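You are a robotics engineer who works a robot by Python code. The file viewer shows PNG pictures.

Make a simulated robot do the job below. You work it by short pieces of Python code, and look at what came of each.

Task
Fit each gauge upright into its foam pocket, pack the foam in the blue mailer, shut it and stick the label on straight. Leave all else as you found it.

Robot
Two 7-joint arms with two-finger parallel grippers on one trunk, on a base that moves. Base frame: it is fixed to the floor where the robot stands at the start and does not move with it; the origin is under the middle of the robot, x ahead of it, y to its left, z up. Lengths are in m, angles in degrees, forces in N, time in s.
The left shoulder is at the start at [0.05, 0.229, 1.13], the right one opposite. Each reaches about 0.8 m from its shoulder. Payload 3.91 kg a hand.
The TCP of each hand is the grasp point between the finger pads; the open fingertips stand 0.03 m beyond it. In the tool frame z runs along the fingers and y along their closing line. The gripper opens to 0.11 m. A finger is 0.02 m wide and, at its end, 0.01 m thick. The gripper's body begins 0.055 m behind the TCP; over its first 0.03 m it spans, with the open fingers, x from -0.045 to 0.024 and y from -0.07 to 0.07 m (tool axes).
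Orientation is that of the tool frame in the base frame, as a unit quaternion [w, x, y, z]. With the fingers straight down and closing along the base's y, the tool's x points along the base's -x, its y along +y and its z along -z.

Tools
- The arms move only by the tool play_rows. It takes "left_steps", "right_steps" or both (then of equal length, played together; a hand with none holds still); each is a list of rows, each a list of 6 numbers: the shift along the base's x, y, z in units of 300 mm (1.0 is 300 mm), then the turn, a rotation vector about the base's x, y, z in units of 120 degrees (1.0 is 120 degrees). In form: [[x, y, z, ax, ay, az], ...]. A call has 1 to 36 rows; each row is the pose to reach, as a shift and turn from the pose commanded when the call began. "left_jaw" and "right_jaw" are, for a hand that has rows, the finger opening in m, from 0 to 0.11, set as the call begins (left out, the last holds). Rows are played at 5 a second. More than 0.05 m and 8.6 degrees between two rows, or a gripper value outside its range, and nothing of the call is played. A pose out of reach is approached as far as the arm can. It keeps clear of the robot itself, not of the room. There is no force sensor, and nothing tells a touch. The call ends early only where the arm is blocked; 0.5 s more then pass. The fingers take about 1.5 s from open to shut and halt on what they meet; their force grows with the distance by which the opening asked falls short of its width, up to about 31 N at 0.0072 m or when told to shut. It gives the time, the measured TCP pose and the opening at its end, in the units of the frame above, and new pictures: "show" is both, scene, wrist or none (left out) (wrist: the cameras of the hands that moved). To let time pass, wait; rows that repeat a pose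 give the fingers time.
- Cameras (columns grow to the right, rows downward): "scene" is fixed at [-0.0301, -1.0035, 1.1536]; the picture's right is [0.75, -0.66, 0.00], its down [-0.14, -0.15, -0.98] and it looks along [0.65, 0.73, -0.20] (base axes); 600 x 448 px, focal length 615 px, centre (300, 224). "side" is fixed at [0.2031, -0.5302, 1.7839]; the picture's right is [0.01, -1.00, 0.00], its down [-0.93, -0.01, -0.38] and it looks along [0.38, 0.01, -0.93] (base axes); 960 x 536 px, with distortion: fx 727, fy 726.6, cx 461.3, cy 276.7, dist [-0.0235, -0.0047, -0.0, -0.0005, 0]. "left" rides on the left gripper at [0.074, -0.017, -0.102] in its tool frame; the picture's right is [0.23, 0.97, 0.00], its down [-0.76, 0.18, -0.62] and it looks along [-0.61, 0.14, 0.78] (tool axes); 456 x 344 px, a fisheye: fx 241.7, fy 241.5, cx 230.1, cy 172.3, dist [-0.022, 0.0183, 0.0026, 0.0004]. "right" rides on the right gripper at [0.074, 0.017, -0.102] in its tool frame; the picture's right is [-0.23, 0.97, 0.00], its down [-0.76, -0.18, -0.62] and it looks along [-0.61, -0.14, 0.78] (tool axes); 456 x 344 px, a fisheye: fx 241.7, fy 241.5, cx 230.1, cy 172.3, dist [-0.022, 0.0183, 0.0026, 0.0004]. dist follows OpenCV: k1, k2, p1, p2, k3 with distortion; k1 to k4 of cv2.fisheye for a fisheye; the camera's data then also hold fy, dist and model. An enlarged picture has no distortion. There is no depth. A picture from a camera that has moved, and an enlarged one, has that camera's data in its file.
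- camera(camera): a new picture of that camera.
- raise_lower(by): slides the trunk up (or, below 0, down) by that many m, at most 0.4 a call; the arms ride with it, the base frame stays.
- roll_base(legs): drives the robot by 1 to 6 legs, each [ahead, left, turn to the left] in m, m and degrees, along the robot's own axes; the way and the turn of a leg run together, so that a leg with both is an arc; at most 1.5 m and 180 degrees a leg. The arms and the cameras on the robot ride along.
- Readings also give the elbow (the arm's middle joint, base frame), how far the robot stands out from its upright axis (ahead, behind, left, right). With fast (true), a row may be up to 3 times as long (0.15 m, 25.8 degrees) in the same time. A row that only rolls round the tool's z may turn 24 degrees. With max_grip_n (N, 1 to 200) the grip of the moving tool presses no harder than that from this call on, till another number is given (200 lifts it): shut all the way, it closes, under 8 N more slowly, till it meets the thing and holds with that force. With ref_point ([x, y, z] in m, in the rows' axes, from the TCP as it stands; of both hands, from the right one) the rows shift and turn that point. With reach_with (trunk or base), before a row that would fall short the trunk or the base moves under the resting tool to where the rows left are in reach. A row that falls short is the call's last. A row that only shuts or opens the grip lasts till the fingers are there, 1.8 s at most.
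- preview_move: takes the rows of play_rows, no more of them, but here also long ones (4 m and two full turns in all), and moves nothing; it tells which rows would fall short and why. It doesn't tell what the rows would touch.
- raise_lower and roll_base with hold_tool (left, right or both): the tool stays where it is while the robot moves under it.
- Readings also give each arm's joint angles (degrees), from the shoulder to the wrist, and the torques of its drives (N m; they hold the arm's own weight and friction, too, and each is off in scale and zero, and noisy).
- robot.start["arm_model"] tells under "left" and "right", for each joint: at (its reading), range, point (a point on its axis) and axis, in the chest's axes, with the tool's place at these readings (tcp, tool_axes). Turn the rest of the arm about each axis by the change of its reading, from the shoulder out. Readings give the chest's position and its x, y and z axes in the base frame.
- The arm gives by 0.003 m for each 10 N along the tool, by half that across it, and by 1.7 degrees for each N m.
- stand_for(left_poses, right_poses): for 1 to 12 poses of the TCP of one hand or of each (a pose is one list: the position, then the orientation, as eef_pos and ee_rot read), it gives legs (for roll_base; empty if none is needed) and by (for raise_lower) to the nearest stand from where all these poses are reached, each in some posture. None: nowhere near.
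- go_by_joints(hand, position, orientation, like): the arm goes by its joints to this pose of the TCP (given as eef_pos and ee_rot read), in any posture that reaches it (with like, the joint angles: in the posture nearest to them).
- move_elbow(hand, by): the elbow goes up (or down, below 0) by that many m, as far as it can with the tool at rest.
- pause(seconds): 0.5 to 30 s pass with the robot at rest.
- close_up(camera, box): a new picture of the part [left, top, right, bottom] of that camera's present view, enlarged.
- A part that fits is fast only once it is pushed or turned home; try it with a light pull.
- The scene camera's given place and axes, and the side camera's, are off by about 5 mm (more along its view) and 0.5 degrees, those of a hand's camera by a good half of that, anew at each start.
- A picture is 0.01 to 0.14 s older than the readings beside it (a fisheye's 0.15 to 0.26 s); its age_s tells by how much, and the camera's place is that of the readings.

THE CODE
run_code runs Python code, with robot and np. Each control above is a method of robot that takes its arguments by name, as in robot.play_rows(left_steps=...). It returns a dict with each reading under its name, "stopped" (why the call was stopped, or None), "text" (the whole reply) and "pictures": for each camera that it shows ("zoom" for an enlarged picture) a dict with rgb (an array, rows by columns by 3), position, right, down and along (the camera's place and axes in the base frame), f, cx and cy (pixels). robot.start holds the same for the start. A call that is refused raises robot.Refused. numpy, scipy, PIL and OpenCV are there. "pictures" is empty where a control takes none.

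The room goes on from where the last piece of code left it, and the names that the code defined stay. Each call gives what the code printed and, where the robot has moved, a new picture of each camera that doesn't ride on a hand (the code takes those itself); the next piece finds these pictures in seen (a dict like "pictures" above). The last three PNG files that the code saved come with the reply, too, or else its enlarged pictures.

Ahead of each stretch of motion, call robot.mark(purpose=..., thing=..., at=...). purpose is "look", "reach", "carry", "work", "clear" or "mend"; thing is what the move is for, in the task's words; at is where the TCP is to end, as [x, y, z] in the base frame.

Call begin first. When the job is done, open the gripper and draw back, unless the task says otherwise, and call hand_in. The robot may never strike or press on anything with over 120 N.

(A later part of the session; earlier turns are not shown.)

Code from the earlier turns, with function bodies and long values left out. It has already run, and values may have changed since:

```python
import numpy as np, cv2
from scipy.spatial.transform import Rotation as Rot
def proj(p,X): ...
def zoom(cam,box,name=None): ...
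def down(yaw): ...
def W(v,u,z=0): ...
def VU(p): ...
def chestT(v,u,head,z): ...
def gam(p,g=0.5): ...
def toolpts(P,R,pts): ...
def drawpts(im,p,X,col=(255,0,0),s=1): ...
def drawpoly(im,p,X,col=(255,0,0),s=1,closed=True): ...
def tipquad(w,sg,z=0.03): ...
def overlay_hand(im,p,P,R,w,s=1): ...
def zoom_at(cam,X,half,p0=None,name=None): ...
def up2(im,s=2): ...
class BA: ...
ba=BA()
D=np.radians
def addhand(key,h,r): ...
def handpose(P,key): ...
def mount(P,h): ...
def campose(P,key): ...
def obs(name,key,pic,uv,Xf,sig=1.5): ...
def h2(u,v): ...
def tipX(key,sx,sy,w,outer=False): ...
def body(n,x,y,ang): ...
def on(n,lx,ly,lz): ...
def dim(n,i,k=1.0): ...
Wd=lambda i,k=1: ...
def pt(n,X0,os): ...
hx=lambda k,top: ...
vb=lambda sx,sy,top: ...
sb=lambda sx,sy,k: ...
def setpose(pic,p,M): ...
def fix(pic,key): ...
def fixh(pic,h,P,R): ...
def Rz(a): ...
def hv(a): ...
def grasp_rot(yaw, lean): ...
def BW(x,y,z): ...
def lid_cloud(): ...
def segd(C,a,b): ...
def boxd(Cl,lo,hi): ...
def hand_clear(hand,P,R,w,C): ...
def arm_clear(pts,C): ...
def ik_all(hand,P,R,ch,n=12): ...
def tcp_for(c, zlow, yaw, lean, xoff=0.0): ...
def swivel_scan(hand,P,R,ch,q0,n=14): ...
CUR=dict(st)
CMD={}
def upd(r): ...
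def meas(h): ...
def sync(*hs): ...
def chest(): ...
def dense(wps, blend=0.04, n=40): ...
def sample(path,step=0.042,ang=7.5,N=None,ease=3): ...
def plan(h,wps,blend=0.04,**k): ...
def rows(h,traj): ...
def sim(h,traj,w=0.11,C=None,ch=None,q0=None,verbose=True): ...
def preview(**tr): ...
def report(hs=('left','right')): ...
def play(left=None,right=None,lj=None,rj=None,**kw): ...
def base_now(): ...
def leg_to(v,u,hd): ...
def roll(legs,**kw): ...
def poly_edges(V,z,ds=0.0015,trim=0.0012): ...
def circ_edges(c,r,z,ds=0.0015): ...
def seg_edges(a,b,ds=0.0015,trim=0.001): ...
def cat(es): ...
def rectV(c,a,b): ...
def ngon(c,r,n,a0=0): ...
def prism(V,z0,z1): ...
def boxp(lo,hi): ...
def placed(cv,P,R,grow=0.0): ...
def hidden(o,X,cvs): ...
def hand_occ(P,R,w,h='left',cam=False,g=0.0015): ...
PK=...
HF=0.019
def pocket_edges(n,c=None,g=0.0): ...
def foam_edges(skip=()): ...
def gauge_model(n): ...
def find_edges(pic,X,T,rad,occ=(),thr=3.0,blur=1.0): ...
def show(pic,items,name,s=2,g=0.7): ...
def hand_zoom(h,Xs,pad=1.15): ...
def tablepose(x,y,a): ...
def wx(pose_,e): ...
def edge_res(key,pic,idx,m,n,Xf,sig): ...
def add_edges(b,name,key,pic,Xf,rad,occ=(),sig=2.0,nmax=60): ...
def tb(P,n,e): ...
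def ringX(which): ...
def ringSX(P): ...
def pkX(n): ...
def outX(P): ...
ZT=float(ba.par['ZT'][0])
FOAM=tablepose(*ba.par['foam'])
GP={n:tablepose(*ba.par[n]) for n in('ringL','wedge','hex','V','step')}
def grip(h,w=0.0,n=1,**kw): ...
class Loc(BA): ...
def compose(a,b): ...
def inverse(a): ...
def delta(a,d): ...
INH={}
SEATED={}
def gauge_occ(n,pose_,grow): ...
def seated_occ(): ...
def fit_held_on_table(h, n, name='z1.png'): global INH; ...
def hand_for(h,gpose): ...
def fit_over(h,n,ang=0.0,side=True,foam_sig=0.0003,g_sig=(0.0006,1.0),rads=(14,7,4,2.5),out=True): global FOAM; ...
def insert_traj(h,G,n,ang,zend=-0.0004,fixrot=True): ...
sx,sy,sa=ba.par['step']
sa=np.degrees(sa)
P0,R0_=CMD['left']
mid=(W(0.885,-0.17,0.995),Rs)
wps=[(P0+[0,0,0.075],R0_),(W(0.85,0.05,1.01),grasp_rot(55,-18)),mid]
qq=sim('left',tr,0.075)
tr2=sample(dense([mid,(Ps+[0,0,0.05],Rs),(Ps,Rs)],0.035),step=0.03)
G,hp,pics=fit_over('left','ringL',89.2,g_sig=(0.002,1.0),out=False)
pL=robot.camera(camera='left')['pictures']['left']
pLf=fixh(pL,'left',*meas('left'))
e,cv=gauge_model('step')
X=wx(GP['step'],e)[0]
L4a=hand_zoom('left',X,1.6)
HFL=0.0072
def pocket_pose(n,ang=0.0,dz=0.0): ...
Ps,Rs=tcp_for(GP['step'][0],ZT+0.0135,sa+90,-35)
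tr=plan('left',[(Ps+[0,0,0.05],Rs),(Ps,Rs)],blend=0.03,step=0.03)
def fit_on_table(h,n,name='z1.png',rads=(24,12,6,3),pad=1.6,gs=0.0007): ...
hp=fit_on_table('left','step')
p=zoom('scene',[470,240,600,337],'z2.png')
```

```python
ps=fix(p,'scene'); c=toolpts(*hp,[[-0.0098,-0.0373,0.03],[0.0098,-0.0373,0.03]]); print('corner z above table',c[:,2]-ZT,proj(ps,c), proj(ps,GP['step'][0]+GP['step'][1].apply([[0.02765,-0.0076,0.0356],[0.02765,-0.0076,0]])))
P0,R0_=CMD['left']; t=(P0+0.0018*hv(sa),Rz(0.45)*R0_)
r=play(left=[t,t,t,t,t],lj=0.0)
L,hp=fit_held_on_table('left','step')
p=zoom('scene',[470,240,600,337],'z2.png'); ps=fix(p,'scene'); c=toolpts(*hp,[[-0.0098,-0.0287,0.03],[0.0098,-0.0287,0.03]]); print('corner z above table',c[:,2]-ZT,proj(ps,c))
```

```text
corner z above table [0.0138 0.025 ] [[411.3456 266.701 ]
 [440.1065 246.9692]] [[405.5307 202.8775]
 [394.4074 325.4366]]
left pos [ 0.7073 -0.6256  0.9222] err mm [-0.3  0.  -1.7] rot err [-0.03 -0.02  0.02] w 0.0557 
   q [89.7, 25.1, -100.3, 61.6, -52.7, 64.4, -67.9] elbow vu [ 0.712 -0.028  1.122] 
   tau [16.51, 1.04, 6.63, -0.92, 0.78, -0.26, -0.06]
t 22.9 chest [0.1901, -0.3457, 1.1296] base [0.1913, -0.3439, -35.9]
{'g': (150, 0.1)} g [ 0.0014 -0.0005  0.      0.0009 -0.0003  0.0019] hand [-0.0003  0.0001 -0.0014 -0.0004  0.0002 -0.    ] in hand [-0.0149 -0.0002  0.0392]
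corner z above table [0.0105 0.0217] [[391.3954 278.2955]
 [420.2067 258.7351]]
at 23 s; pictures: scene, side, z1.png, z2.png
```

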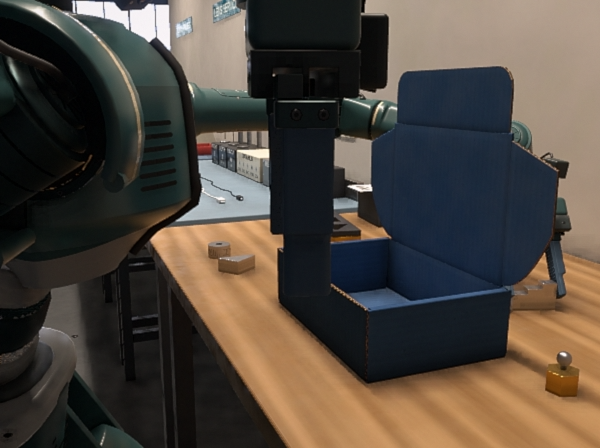

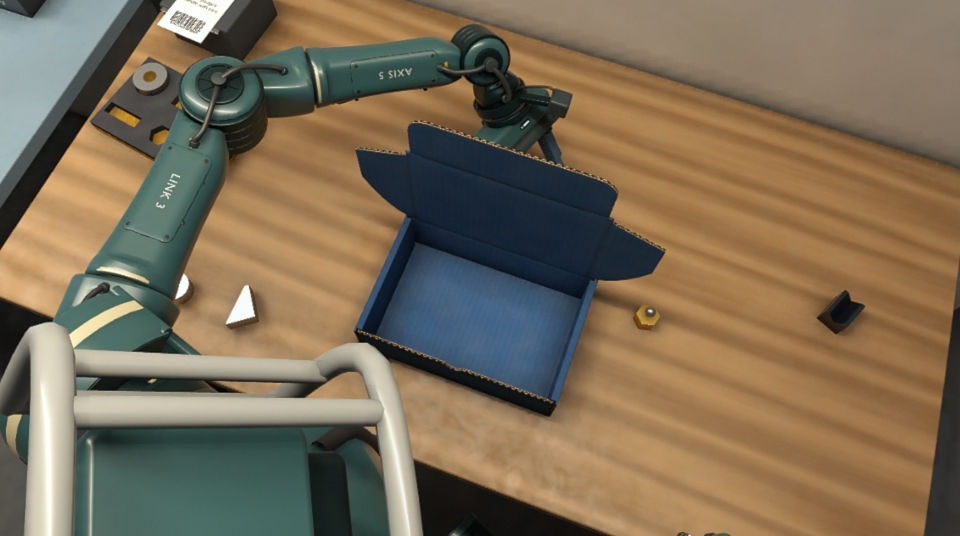

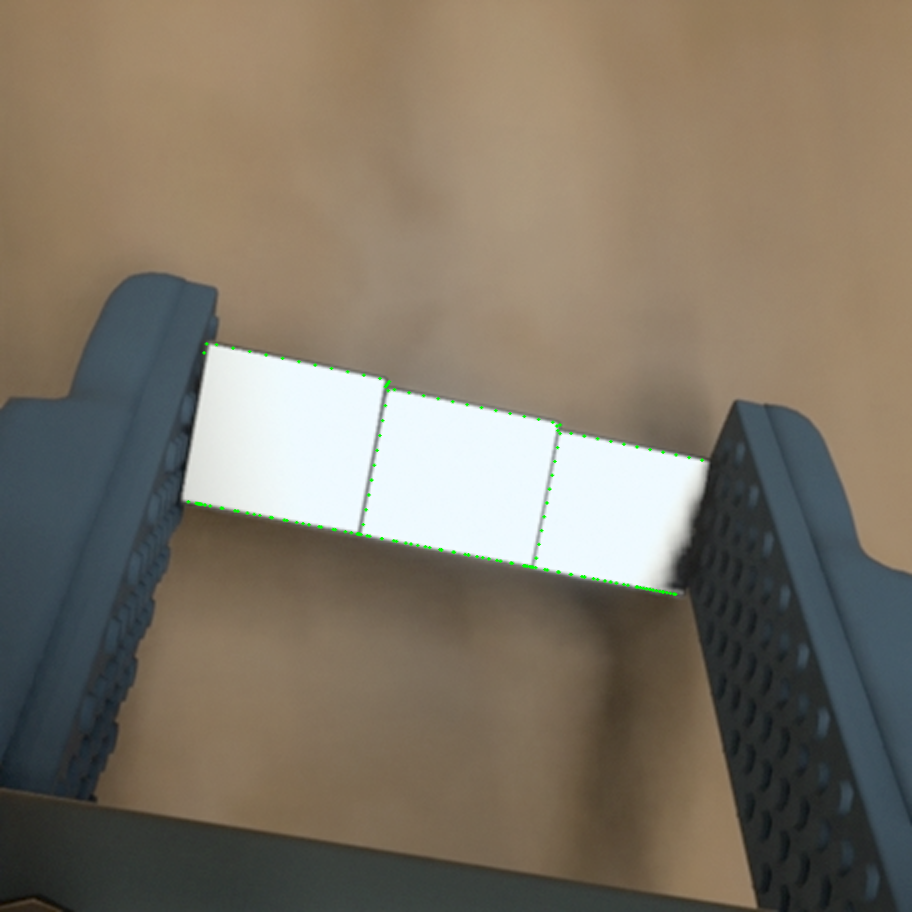

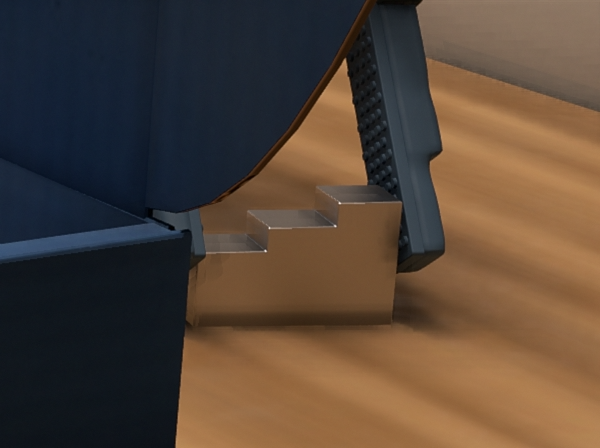

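```python
gpose=compose(hp,INH['left']); INH['left']=compose(inverse((hp[0]+[0,0,0.0019],hp[1])),gpose)
g=pocket_pose('step',90,0.0118+0.007); Ph,Rh=hand_for('left',g); P0,R0_=CMD['left']
def turned(R,a): return Rz(a)*R
wps=[(P0+[0,0,0.055],R0_),(W(0.88,-0.15,0.99),turned(R0_,8)),(W(0.83,0.08,1.0),turned(R0_,60)),(Ph+[0,0,0.045],Rh),(Ph,Rh)]
tr=plan('left',wps,blend=[0.035,0.08,0.08,0.022],step=0.04,ease=4); sim('left',tr,0.056); preview(left=tr)
robot.mark(purpose='carry',thing='step gauge',at=(Ph-[0,0,0.019]).tolist())
r=play(left=tr)
def fit_over(h,n,ang=0.0,side=True,foam_sig=0.0004,g_sig=(0.0005,0.7),rads=(14,7,4,2.5),out=True,scene=False):
    global FOAM
    L=Loc(); key=L.hand(h); e,_=gauge_model(n); F0=FOAM; G0=INH[h]; w=CUR[h+'_width']
    L.add('G',np.zeros(6),[g_sig[0]]*3+[D(g_sig[1])]*3); L.add('F',np.zeros(6),[foam_sig,foam_sig,1e-5,1e-5,1e-5,foam_sig/0.1])
    fe=foam_edges(skip=[k for k in SEATED if k!=n]); pe=pocket_edges(n)
    gp=lambda P: compose(handpose(P,key),delta(G0,P['G'])); fp=lambda P: delta(F0,P['F'])
    g0=gp(L.P()); below=compose(inverse(F0),g0)[0][2]<HF-0.002
    if below: k_=e[0][:,2]>HF-compose(inverse(F0),g0)[0][2]+0.002; e=(e[0][k_],e[1][k_])
    Xg=lambda P: wx(gp(P),e); Xfo=lambda P: wx(fp(P),fe)
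    P=L.P(); near=np.vstack([Xg(P)[0],wx(F0,pe)[0]])
    pics=[(key,hand_zoom(h,near,1.5),'hz'),(key,hand_zoom(h,near,3.2),'hw')]
    if side: pics.append(('side',hand_zoom('side',np.vstack([near,wx(F0,cat([pocket_edges('V'),pocket_edges('hex')]))[0]]),1.3),'sz'))
    for rad in rads:
        P=L.P()
        for k,pic,nm in pics:
            occ=hand_occ(*handpose(P,key),w,h,cam=(k=='side'),g=0.001)+seated_occ(); sc=min(1,max(0.5,pic['f']/np.linalg.norm(pic['position']-F0[0])/4500))
            if nm!='hw': L.edges('g'+nm,k,pic,Xg,max(2,rad*sc),occ+gauge_occ(n,gp(P),-0.0003),1.5,150)
            L.edges('f'+nm,k,pic,Xfo,max(2,min(rad*sc,4) if k=='side' and foam_sig<0.001 else rad*sc),occ+gauge_occ(n,gp(P),0.001),1.5,150)
        L.solve()
    P=L.P(); FOAM=fp(P); INH[h]=delta(G0,P['G']); G=gp(P)
    rel=compose(inverse(pocket_pose(n,ang)),G); relF=compose(inverse(FOAM),G)
    print(L.rms()); print('hand d',P['h_'+key],'true-cmd mm',((handpose(P,key)[0]-CMD[h][0])*1000).round(2),'\nG d',P['G'],'\nF d',P['F'])
    print('gauge in foam: off mm',((relF[0]-[*PK[n],HFL])*1000).round(2),'rot',np.degrees(rel[1].as_rotvec()).round(2))
    if out:
      for i,(k,pic,nm) in enumerate(pics):
        occ=hand_occ(*handpose(P,key),w,h,cam=(k=='side'),g=0.001)+seated_occ()
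        show(setpose(pic,*campose(P,k)),[(Xg(P)[0],occ+gauge_occ(n,G,-0.0003),(0,255,0)),(Xfo(P)[0],occ+gauge_occ(n,G,0.0005),(255,0,0))],'z%d.png'%(i+1),1 if k=='side' else 2)
    return G,handpose(P,key),pics
G,hp,pics=fit_over('left','step',90)
```

```text
left 23 rows; ik err 0.0002 {'fing': (0.088, 2), 'body': (0.092, 6), 'neck': (0.117, 5), 'cam': (0.128, 1), 'upper': (0.097, 0), 'fore': (0.034, 0), 'wrist': (0.112, 3)} 
  qmin [  91.   25. -103.   62.  -92.   60.  -67.] qmax [108. 121. -95. 106. -52.  71. -10.] end [ 106.  121. -102.  105.  -92.   60.  -11.] elbow [0.352 0.247 1.085]
preview: every row is in reach
left pos [ 0.8006 -0.0223  0.9471] err mm [ 3.1  1.6 -1.6] rot err [-0.05 -0.02  0.16] w 0.0557 
   q [106.3, 120.7, -102.4, 104.1, -91.2, 59.0, -11.0] elbow vu [0.356 0.247 1.089] 
   tau [0.06, -3.88, 8.73, 0.48, 0.47, -0.78, -0.1]
t 27.9 chest [0.1897, -0.346, 1.1291] base [0.1913, -0.3439, -35.9]
{'ghz': (148, 0.15), 'fhz': (69, 0.24), 'fhw': (150, 0.23), 'gsz': (53, 0.31), 'fsz': (150, 0.16)}
hand d [-0.0012 -0.0016  0.0008 -0.0029 -0.0011  0.0002] true-cmd mm [ 1.9   0.01 -0.75] 
G d [ 0.0003 -0.0007 -0.0005  0.0165 -0.0031  0.0109] 
F d [-0.      0.0001  0.      0.      0.      0.0003]
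gauge in foam: off mm [ 1.84  1.48 18.62] rot [-0.   -0.98  0.19]
at 28 s; pictures: scene, side, z1.png, z2.png, z3.png
```

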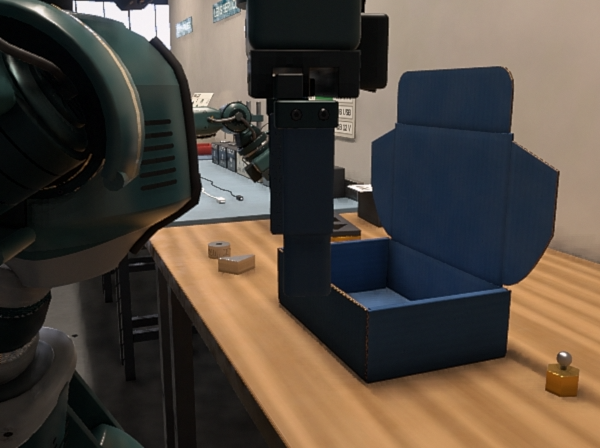

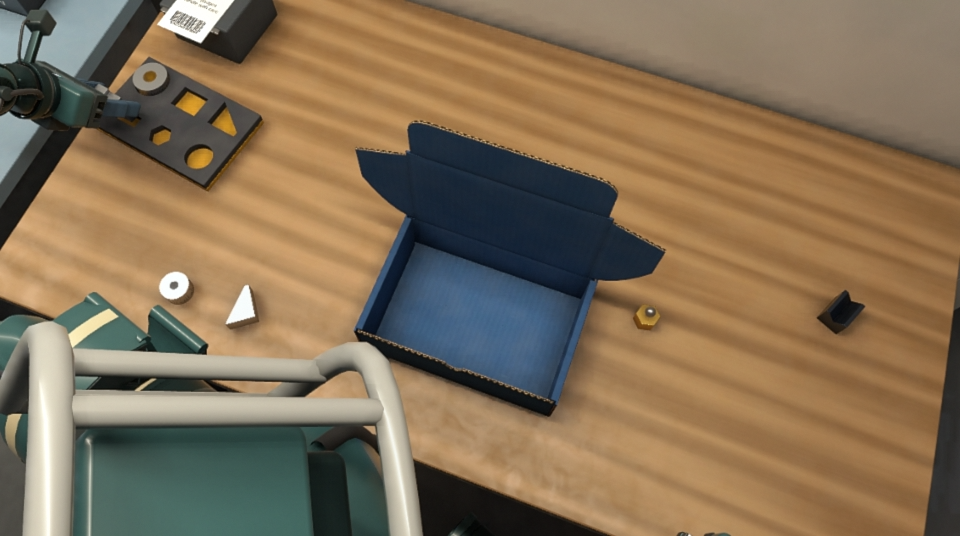

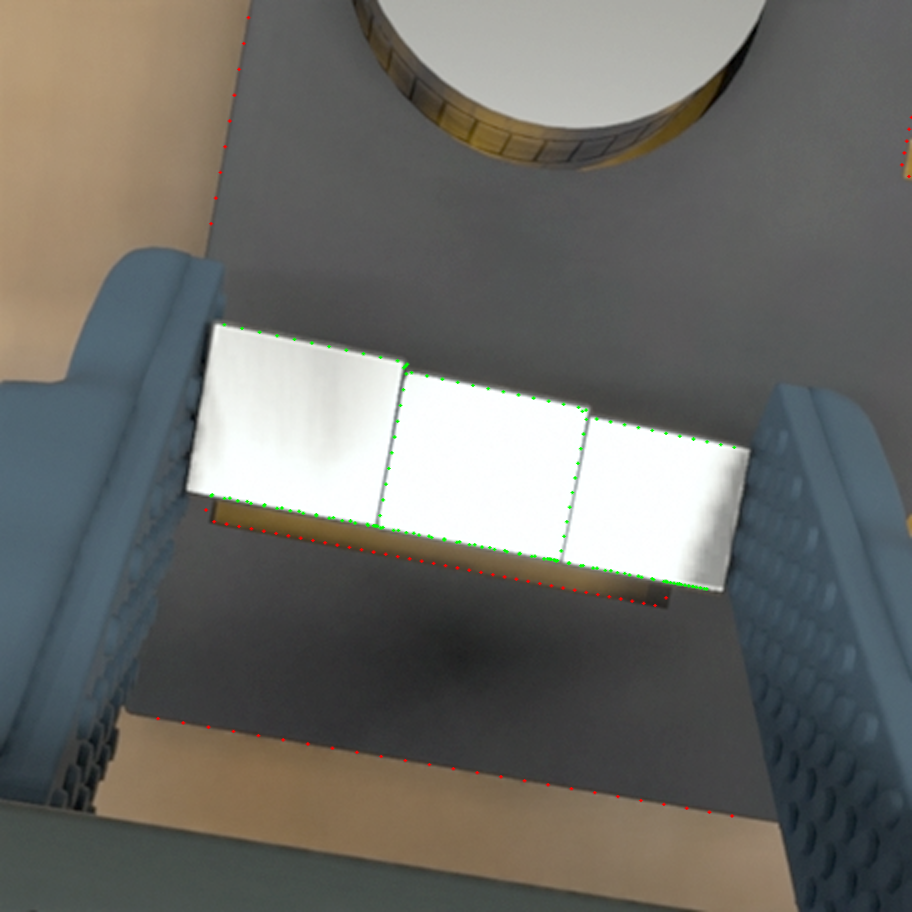

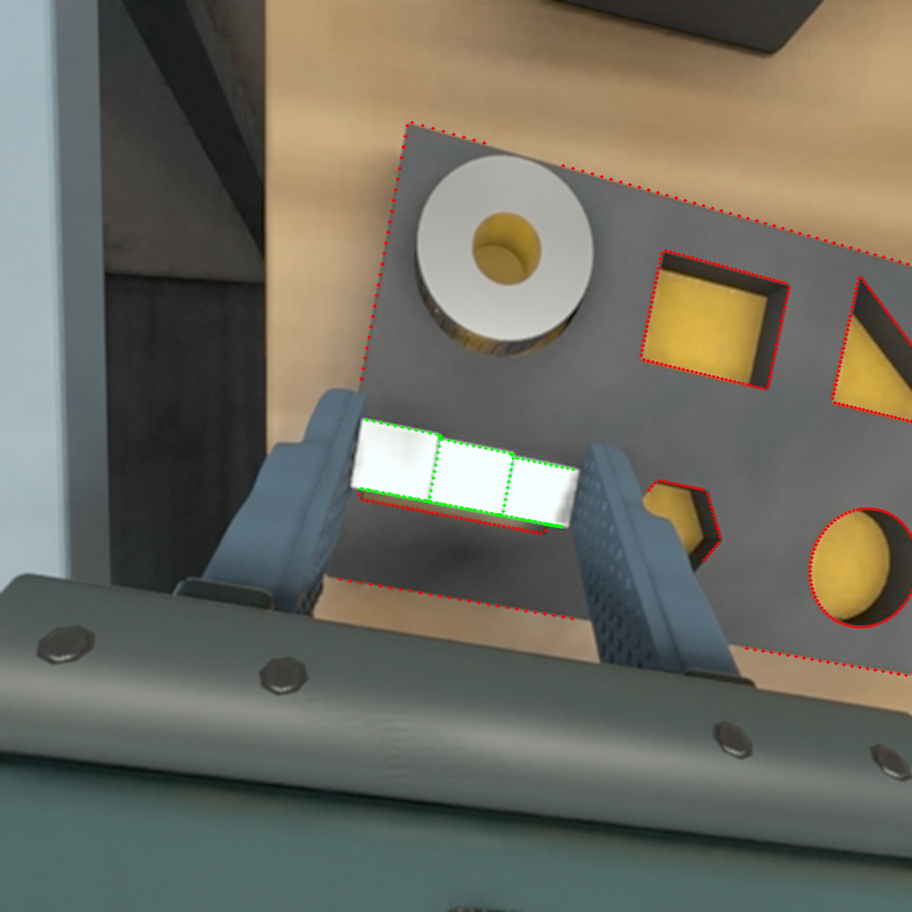

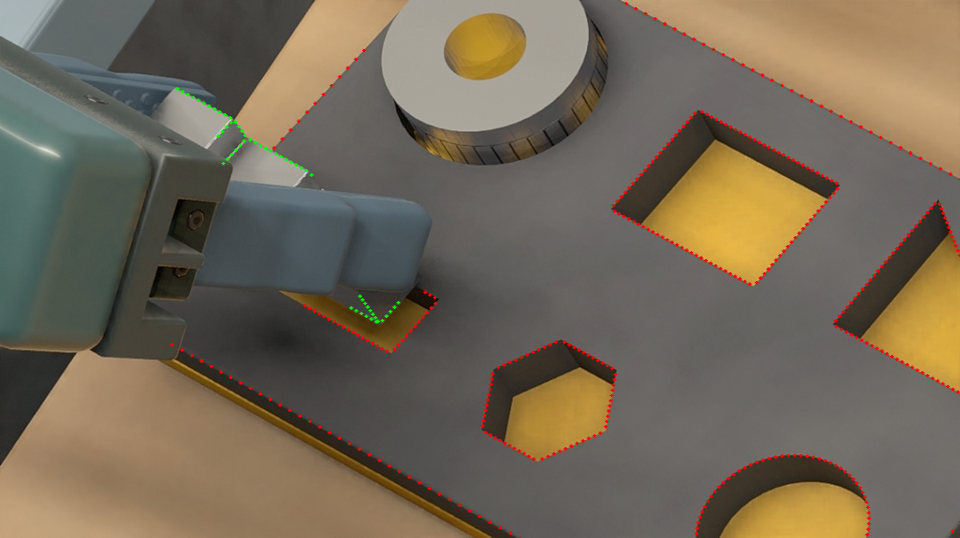

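```python
import inspect
def squared(h,axes_R):
    # snap the in-hand rotation so that the gripped faces lie flat on the pads
    p,R=INH[h]; a=R.apply(axes_R); s=np.sign(a[1]); ax=np.cross(a,[0,s,0]); return p,Rot.from_rotvec(ax)*R
_fo_sig=[None]
def fit_over(h,n,ang=0.0,side=True,foam_sig=0.0004,g_sig=(0.0005,0.0002,0.0005,0.1,0.8,0.1),rads=(14,7,4,2.5),out=True):
    global FOAM
    L=Loc(); key=L.hand(h); e,_=gauge_model(n); F0=FOAM; G0=INH[h]; w=CUR[h+'_width']
    L.add('G',np.zeros(6),list(g_sig[:3])+list(D(g_sig[3:]))); L.add('F',np.zeros(6),[foam_sig,foam_sig,1e-5,1e-5,1e-5,foam_sig/0.1])
    fe=foam_edges(skip=[k for k in SEATED if k!=n]); pe=pocket_edges(n)
    gp=lambda P: compose(handpose(P,key),delta(G0,P['G'])); fp=lambda P: delta(F0,P['F'])
    g0=gp(L.P()); below=compose(inverse(F0),g0)[0][2]<HF-0.002
    if below: k_=e[0][:,2]>HF-compose(inverse(F0),g0)[0][2]+0.002; e=(e[0][k_],e[1][k_])
    Xg=lambda P: wx(gp(P),e); Xfo=lambda P: wx(fp(P),fe)
    P=L.P(); near=np.vstack([Xg(P)[0],wx(F0,pe)[0]])
    pics=[(key,hand_zoom(h,near,1.5),'hz'),(key,hand_zoom(h,near,3.2),'hw')]
    if side: pics.append(('side',hand_zoom('side',np.vstack([near,wx(F0,cat([pocket_edges('V'),pocket_edges('hex')]))[0]]),1.3),'sz'))
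    for rad in rads:
        P=L.P()
        for k,pic,nm in pics:
            occ=hand_occ(*handpose(P,key),w,h,cam=(k=='side'),g=0.001)+seated_occ(); sc=min(1,max(0.5,pic['f']/np.linalg.norm(pic['position']-F0[0])/4500))
            if nm!='hw': L.edges('g'+nm,k,pic,Xg,max(2,rad*sc),occ+gauge_occ(n,gp(P),-0.0003),3.0,150)
            L.edges('f'+nm,k,pic,Xfo,max(2,min(rad*sc,4) if k=='side' and foam_sig<0.001 else rad*sc),occ+gauge_occ(n,gp(P),0.001),1.5,150)
        L.solve()
    P=L.P(); FOAM=fp(P); INH[h]=delta(G0,P['G']); G=gp(P)
    rel=compose(inverse(pocket_pose(n,ang)),G); relF=compose(inverse(FOAM),G)
    print(L.rms()); print('hand d',P['h_'+key],'true-cmd mm',((handpose(P,key)[0]-CMD[h][0])*1000).round(2),'\nG d',P['G'],INH[h][0],'\nF d',P['F'])
    print('gauge in foam: off mm',((relF[0]-[*PK[n],HFL])*1000).round(2),'rot',np.degrees(rel[1].as_rotvec()).round(2))
    if out:
      for i,(k,pic,nm) in enumerate(pics):
        occ=hand_occ(*handpose(P,key),w,h,cam=(k=='side'),g=0.001)+seated_occ()
        show(setpose(pic,*campose(P,k)),[(Xg(P)[0],occ+gauge_occ(n,G,-0.0003),(0,255,0)),(Xfo(P)[0],occ+gauge_occ(n,G,0.0005),(255,0,0))],'z%d.png'%(i+1),1 if k=='side' else 2)
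    return G,handpose(P,key),pics
INH['left']=squared('left',[1,0,0]); INH['left'][0][1]=-0.0003
G,hp,pics=fit_over('left','step',90,out=False)
def approach(h,G,n,ang,zs,fs=None):
    tgt=pocket_pose(n,ang); P0,R0_=CMD[h]; hp=hand_for(h,G); tr=[]; dR=tgt[1]*G[1].inv(); fs=fs or [0.7]+[1]*len(zs)
    for z,f in zip(zs,fs):
        Ri=Rot.from_rotvec(dR.as_rotvec()*f); gp_=G[0]+(tgt[0]-G[0])*[f,f,0]; gp_[2]=tgt[0][2]+z
        hn=hand_for(h,(gp_,Ri*G[1])); tr.append((P0+hn[0]-hp[0],Ri*R0_))
    return tr
tr=approach('left',G,'step',90,[0.017,0.015,0.0138]); print([((p-CMD['left'][0])*1000).round(2).tolist() for p,_ in tr])
r=play(left=tr)
G,hp,pics=fit_over('left','step',90)
```

```text
{'ghz': (150, 0.09), 'fhz': (71, 0.22), 'fhw': (150, 0.21), 'gsz': (53, 0.2), 'fsz': (150, 0.16)}
hand d [-0.0011 -0.0015  0.0008 -0.0033 -0.0008  0.0003] true-cmd mm [ 1.93  0.08 -0.77] 
G d [ 0.     -0.     -0.      0.0002 -0.0006  0.0001] [-0.0157 -0.0003  0.0403] 
F d [ 0.     -0.     -0.      0.      0.     -0.0001]
gauge in foam: off mm [ 1.82  0.98 18.63] rot [0.04 0.11 0.1 ]
[[-1.49, 0.0, -1.64], [-2.12, 0.0, -3.64], [-2.12, 0.0, -4.84]]
left pos [ 0.7951 -0.0229  0.9436] err mm [-0.3  1.  -0.2] rot err [-0.13  0.07  0.27] w 0.0557 
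   q [106.0, 121.4, -102.7, 104.9, -91.5, 58.6, -10.9] elbow vu [0.349 0.248 1.086] 
   tau [0.02, -2.91, 8.23, 0.63, 0.37, -0.89, -0.06]
t 28.7 chest [0.1897, -0.3461, 1.1291] base [0.1913, -0.3439, -35.9]
{'ghz': (150, 0.1), 'fhz': (33, 0.12), 'fhw': (150, 0.25), 'gsz': (47, 0.12), 'fsz': (150, 0.17)}
hand d [ 0.0013 -0.0009  0.0005 -0.0009 -0.0018  0.0003] true-cmd mm [1.   0.09 0.23] 
G d [-0.0001  0.      0.0002  0.0003  0.0005 -0.0001] [-0.0159 -0.0003  0.0405] 
F d [ 0.     -0.      0.     -0.      0.      0.0002]
gauge in foam: off mm [-0.87 -0.41 14.54] rot [ 0.02 -0.05  0.11]
at 29 s; pictures: scene, side, z1.png, z2.png, z3.png
```

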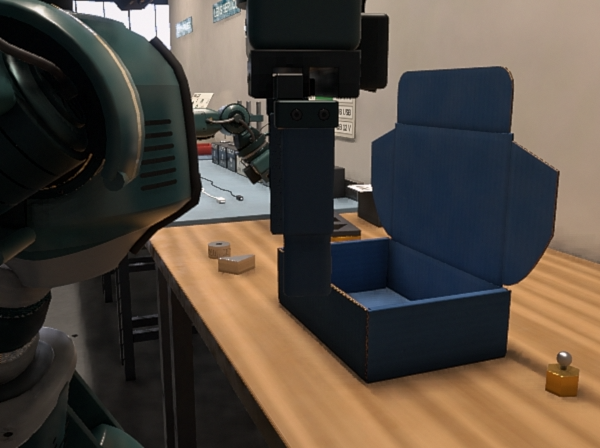

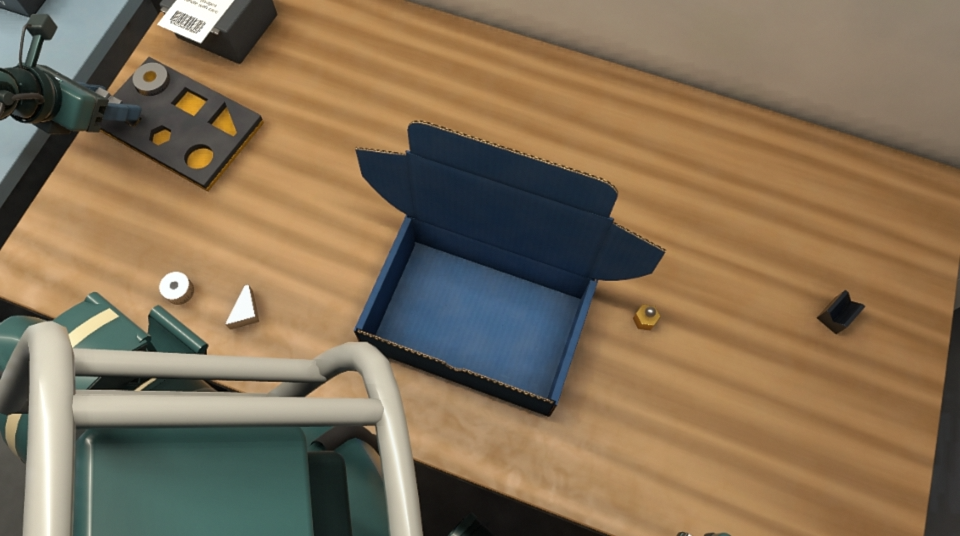

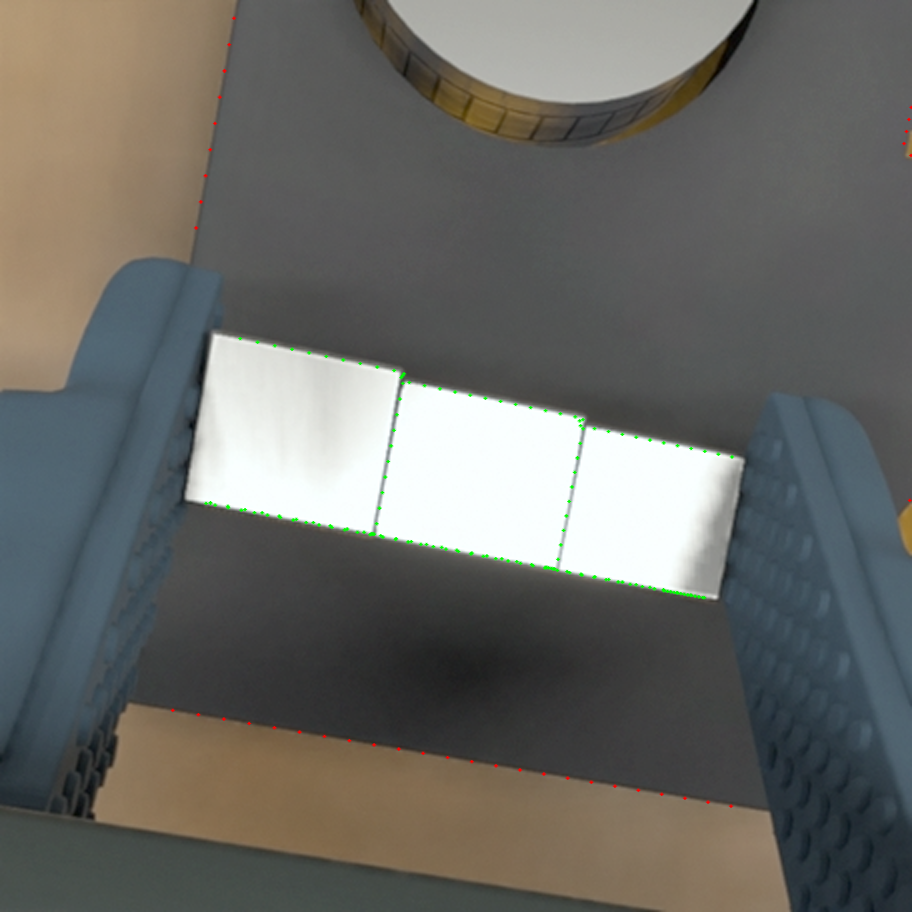

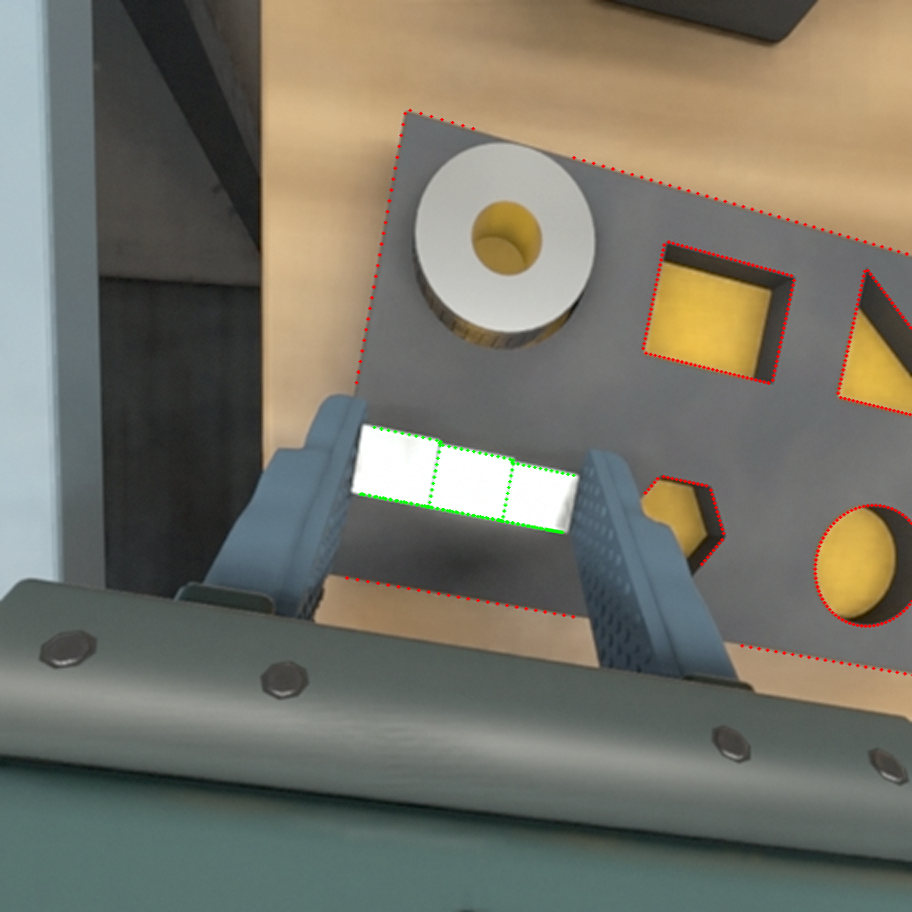

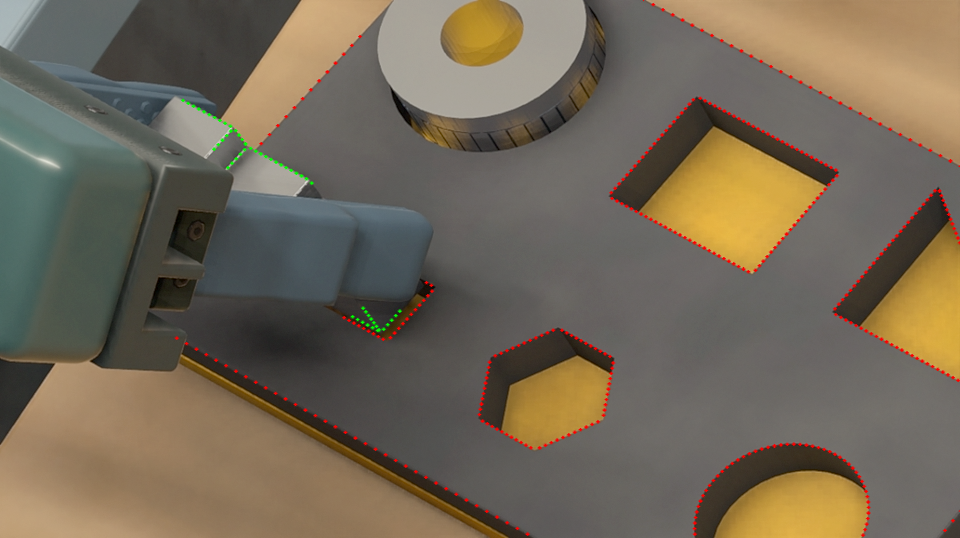

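```python
tr=approach('left',G,'step',90,[0.014,0.013,0.0115,0.009,0.0055,0.002,0.0004],[1]*7); print([((p-CMD['left'][0])*1000).round(2).tolist() for p,_ in tr])
r=play(left=tr)
G,hp,pics=fit_over('left','step',90)
```

```text
[[0.97, -0.01, -0.54], [0.97, -0.01, -1.54], [0.97, -0.01, -3.04], [0.97, -0.01, -5.54], [0.97, -0.01, -9.04], [0.97, -0.01, -12.54], [0.97, -0.01, -14.14]]
left pos [ 0.7972 -0.0241  0.9301] err mm [ 0.8 -0.2  0.4] rot err [-0.07  0.06  0.38] w 0.0557 
   q [105.6, 121.1, -105.1, 104.5, -91.8, 55.7, -11.0] elbow vu [0.351 0.245 1.089] 
   tau [-0.68, -3.28, 7.45, 0.8, 0.31, -0.82, -0.02]
t 30.4 chest [0.1896, -0.3461, 1.1291] base [0.1913, -0.3439, -35.9]
{'ghz': (103, 0.14), 'fhz': (47, 0.13), 'fhw': (150, 0.27), 'gsz': (37, 0.14), 'fsz': (150, 0.19)}
hand d [-0.0001 -0.0012  0.0002  0.001  -0.0011 -0.0006] true-cmd mm [ 0.67 -1.34  0.59] 
G d [ 0.0004 -0.     -0.0004  0.0002  0.0029 -0.    ] [-0.0155 -0.0003  0.04  ] 
F d [ 0.0001 -0.0001  0.     -0.      0.      0.    ]
gauge in foam: off mm [ 0.27 -1.19  1.29] rot [-0.06 -0.14  0.06]
at 30 s; pictures: scene, side, z1.png, z2.png, z3.png
```

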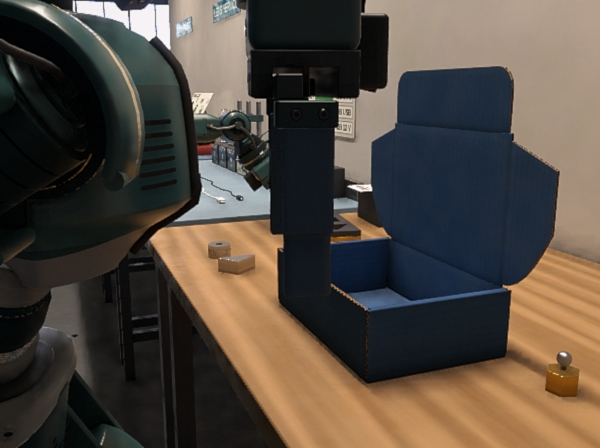

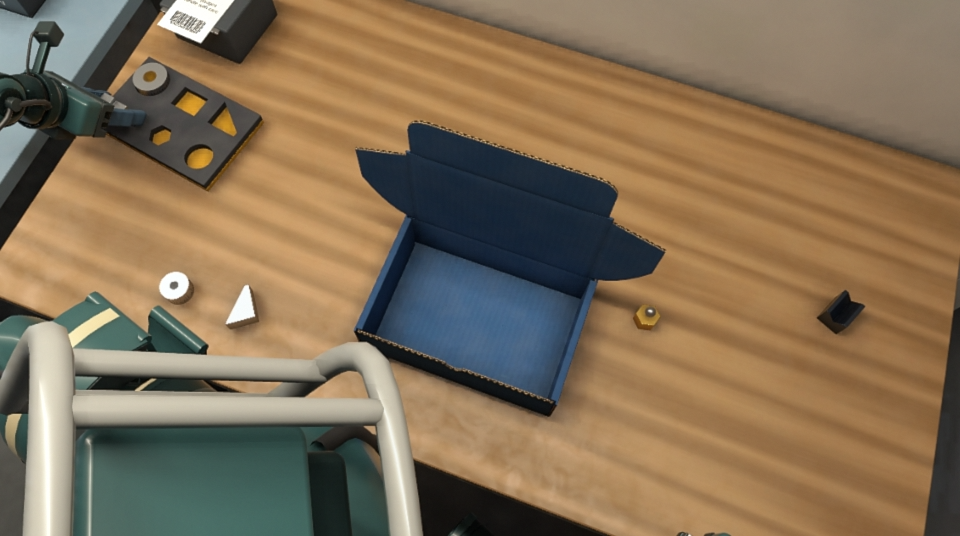

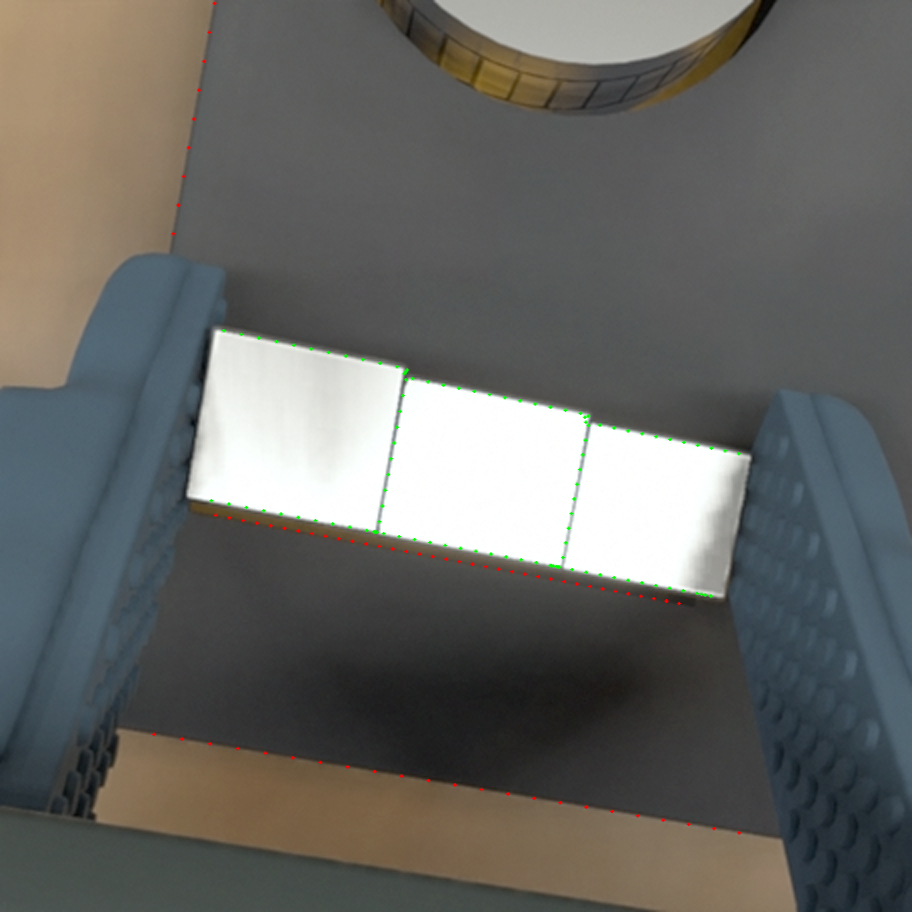

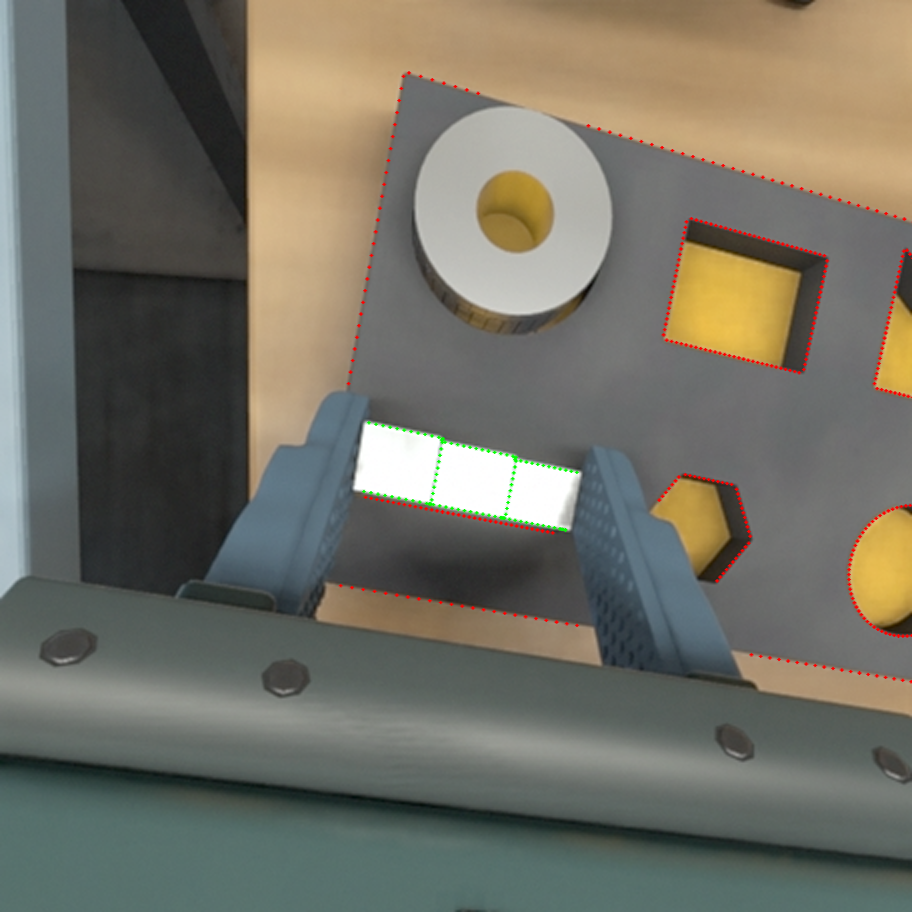

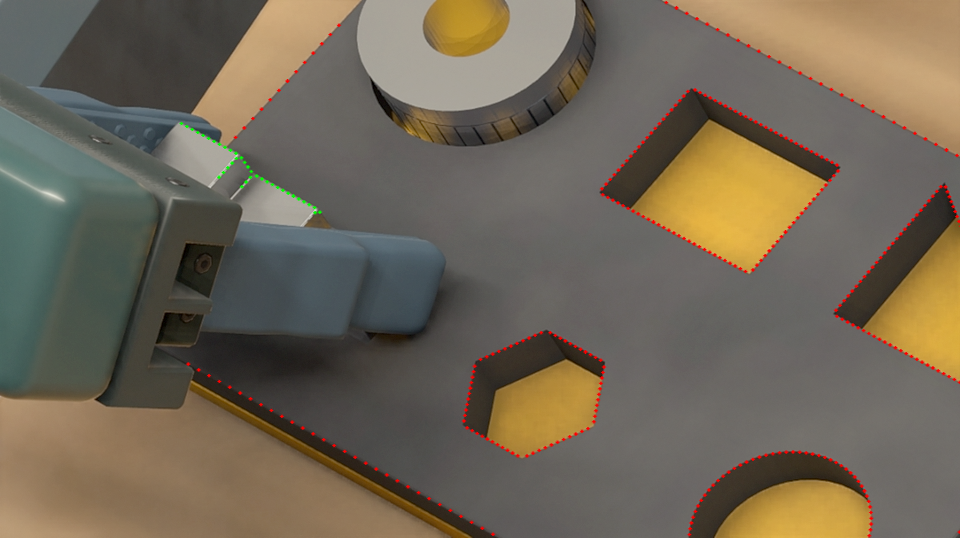

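```python
robot.mark(purpose='clear',thing='step gauge',at=(CMD['left'][0]+[0,0,0.06]).tolist())
r=grip('left',0.066)
G,hp,pics=fit_over('left','step',90,g_sig=(0.002,0.001,0.002,0.5,1.5,0.5),out=False); SEATED['step']=compose(inverse(FOAM),G)
GP['V']=tablepose(*ba.par['V']); va=np.degrees(ba.par['V'][2])
def tcp_for(c,zlow,yaw,lean,corner=None):
    # lowest pad corner at zlow; 'corner' = its offset from c towards the wrist side
    R=grasp_rot(yaw,lean); l=D(abs(lean)); ws=-np.sign(lean)*hv(yaw)
    corner=0.01*np.cos(l) if corner is None else corner
    tipc=np.array([c[0],c[1],zlow+0.01*np.sin(l)])+ws*(corner-0.01*np.cos(l))
    return tipc-R.apply([0,0,0.03]),R
Pv,Rv=tcp_for(GP['V'][0],ZT+0.014,va,18,0.0075)
P0,R0_=CMD['left']
wl=[(P0+[0,0,0.055],R0_),(W(0.60,0.13,1.01),down(100))]
wr=[(Pv+[-0.05,0.03,0.085],Rv),(Pv+[0,0,0.04],Rv),(Pv,Rv)]
tr_r=plan('right',wr,blend=[0.08,0.025],step=0.04,ease=4); tr_l=plan('left',wl,blend=0.035,N=len(tr_r),ease=4)
sim('left',tr_l,0.066); sim('right',tr_r,0.05); preview(left=tr_l,right=tr_r)
```

```text
left pos [ 0.7972 -0.0241  0.9301] err mm [ 0.8 -0.2  0.4] rot err [-0.09 -0.01 -0.03] w 0.0658 
   q [105.6, 121.1, -105.1, 104.3, -91.3, 55.8, -11.9] elbow vu [0.351 0.245 1.089] 
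   tau [0.17, -2.99, 7.62, 0.3, 0.37, -0.55, -0.08]
t 31.0 chest [0.1895, -0.3462, 1.1291] base [0.1913, -0.3439, -35.9]
{'ghz': (149, 0.04), 'fhz': (64, 0.22), 'fhw': (150, 0.27), 'gsz': (49, 0.17), 'fsz': (150, 0.19)}
hand d [-0.     -0.0012 -0.0008  0.0009 -0.0011 -0.0014] true-cmd mm [ 0.77 -1.37 -0.38] 
G d [ 0.0003  0.0001 -0.0004  0.0041  0.0006 -0.0049] [-0.0152 -0.0003  0.0396] 
F d [-0.     -0.      0.      0.      0.      0.0001]
gauge in foam: off mm [ 0.48 -1.29  0.86] rot [-0.16 -0.18 -0.03]
left 15 rows; ik err 0.0001 {'fing': (0.31, 10), 'body': (0.301, 14), 'neck': (0.289, 14), 'cam': (0.219, 14), 'upper': (0.242, 14), 'fore': (0.301, 14), 'wrist': (0.284, 14)} 
  qmin [  96.  121. -103.  105.  -91.   57.  -33.] qmax [105. 124. -77. 133. -80. 105. -11.] end [ 96. 123. -77. 133. -80. 105. -33.] elbow [0.335 0.245 1.118]
right 15 rows; ik err 0.0309 {'fing': (0.181, 8), 'body': (0.169, 8), 'neck': (0.187, 8), 'cam': (0.161, 11), 'upper': (0.28, 11), 'fore': (0.185, 14), 'wrist': (0.16, 14)} 
  qmin [-64. 123.  -7.  63. 116. -87.  27.] qmax [ 29. 145.  43. 134. 129. -47.  35.] end [-64. 145.  35.  68. 118. -47.  29.] elbow [ 0.464 -0.726  1.229]
preview: right hand would fall short: row 13, 14, 15 (row 13: joint 1, 2 at its end (1 is at the shoulder); short by 0.014 m and 0.0 degrees; another posture of the arm reaches the last pose; with reach_with the robot looks for a place from which the rows are in reach)
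at 31 s; pictures: scene, side, 205_zoom.png, 207_zoom.png, 209_zoom.png
```

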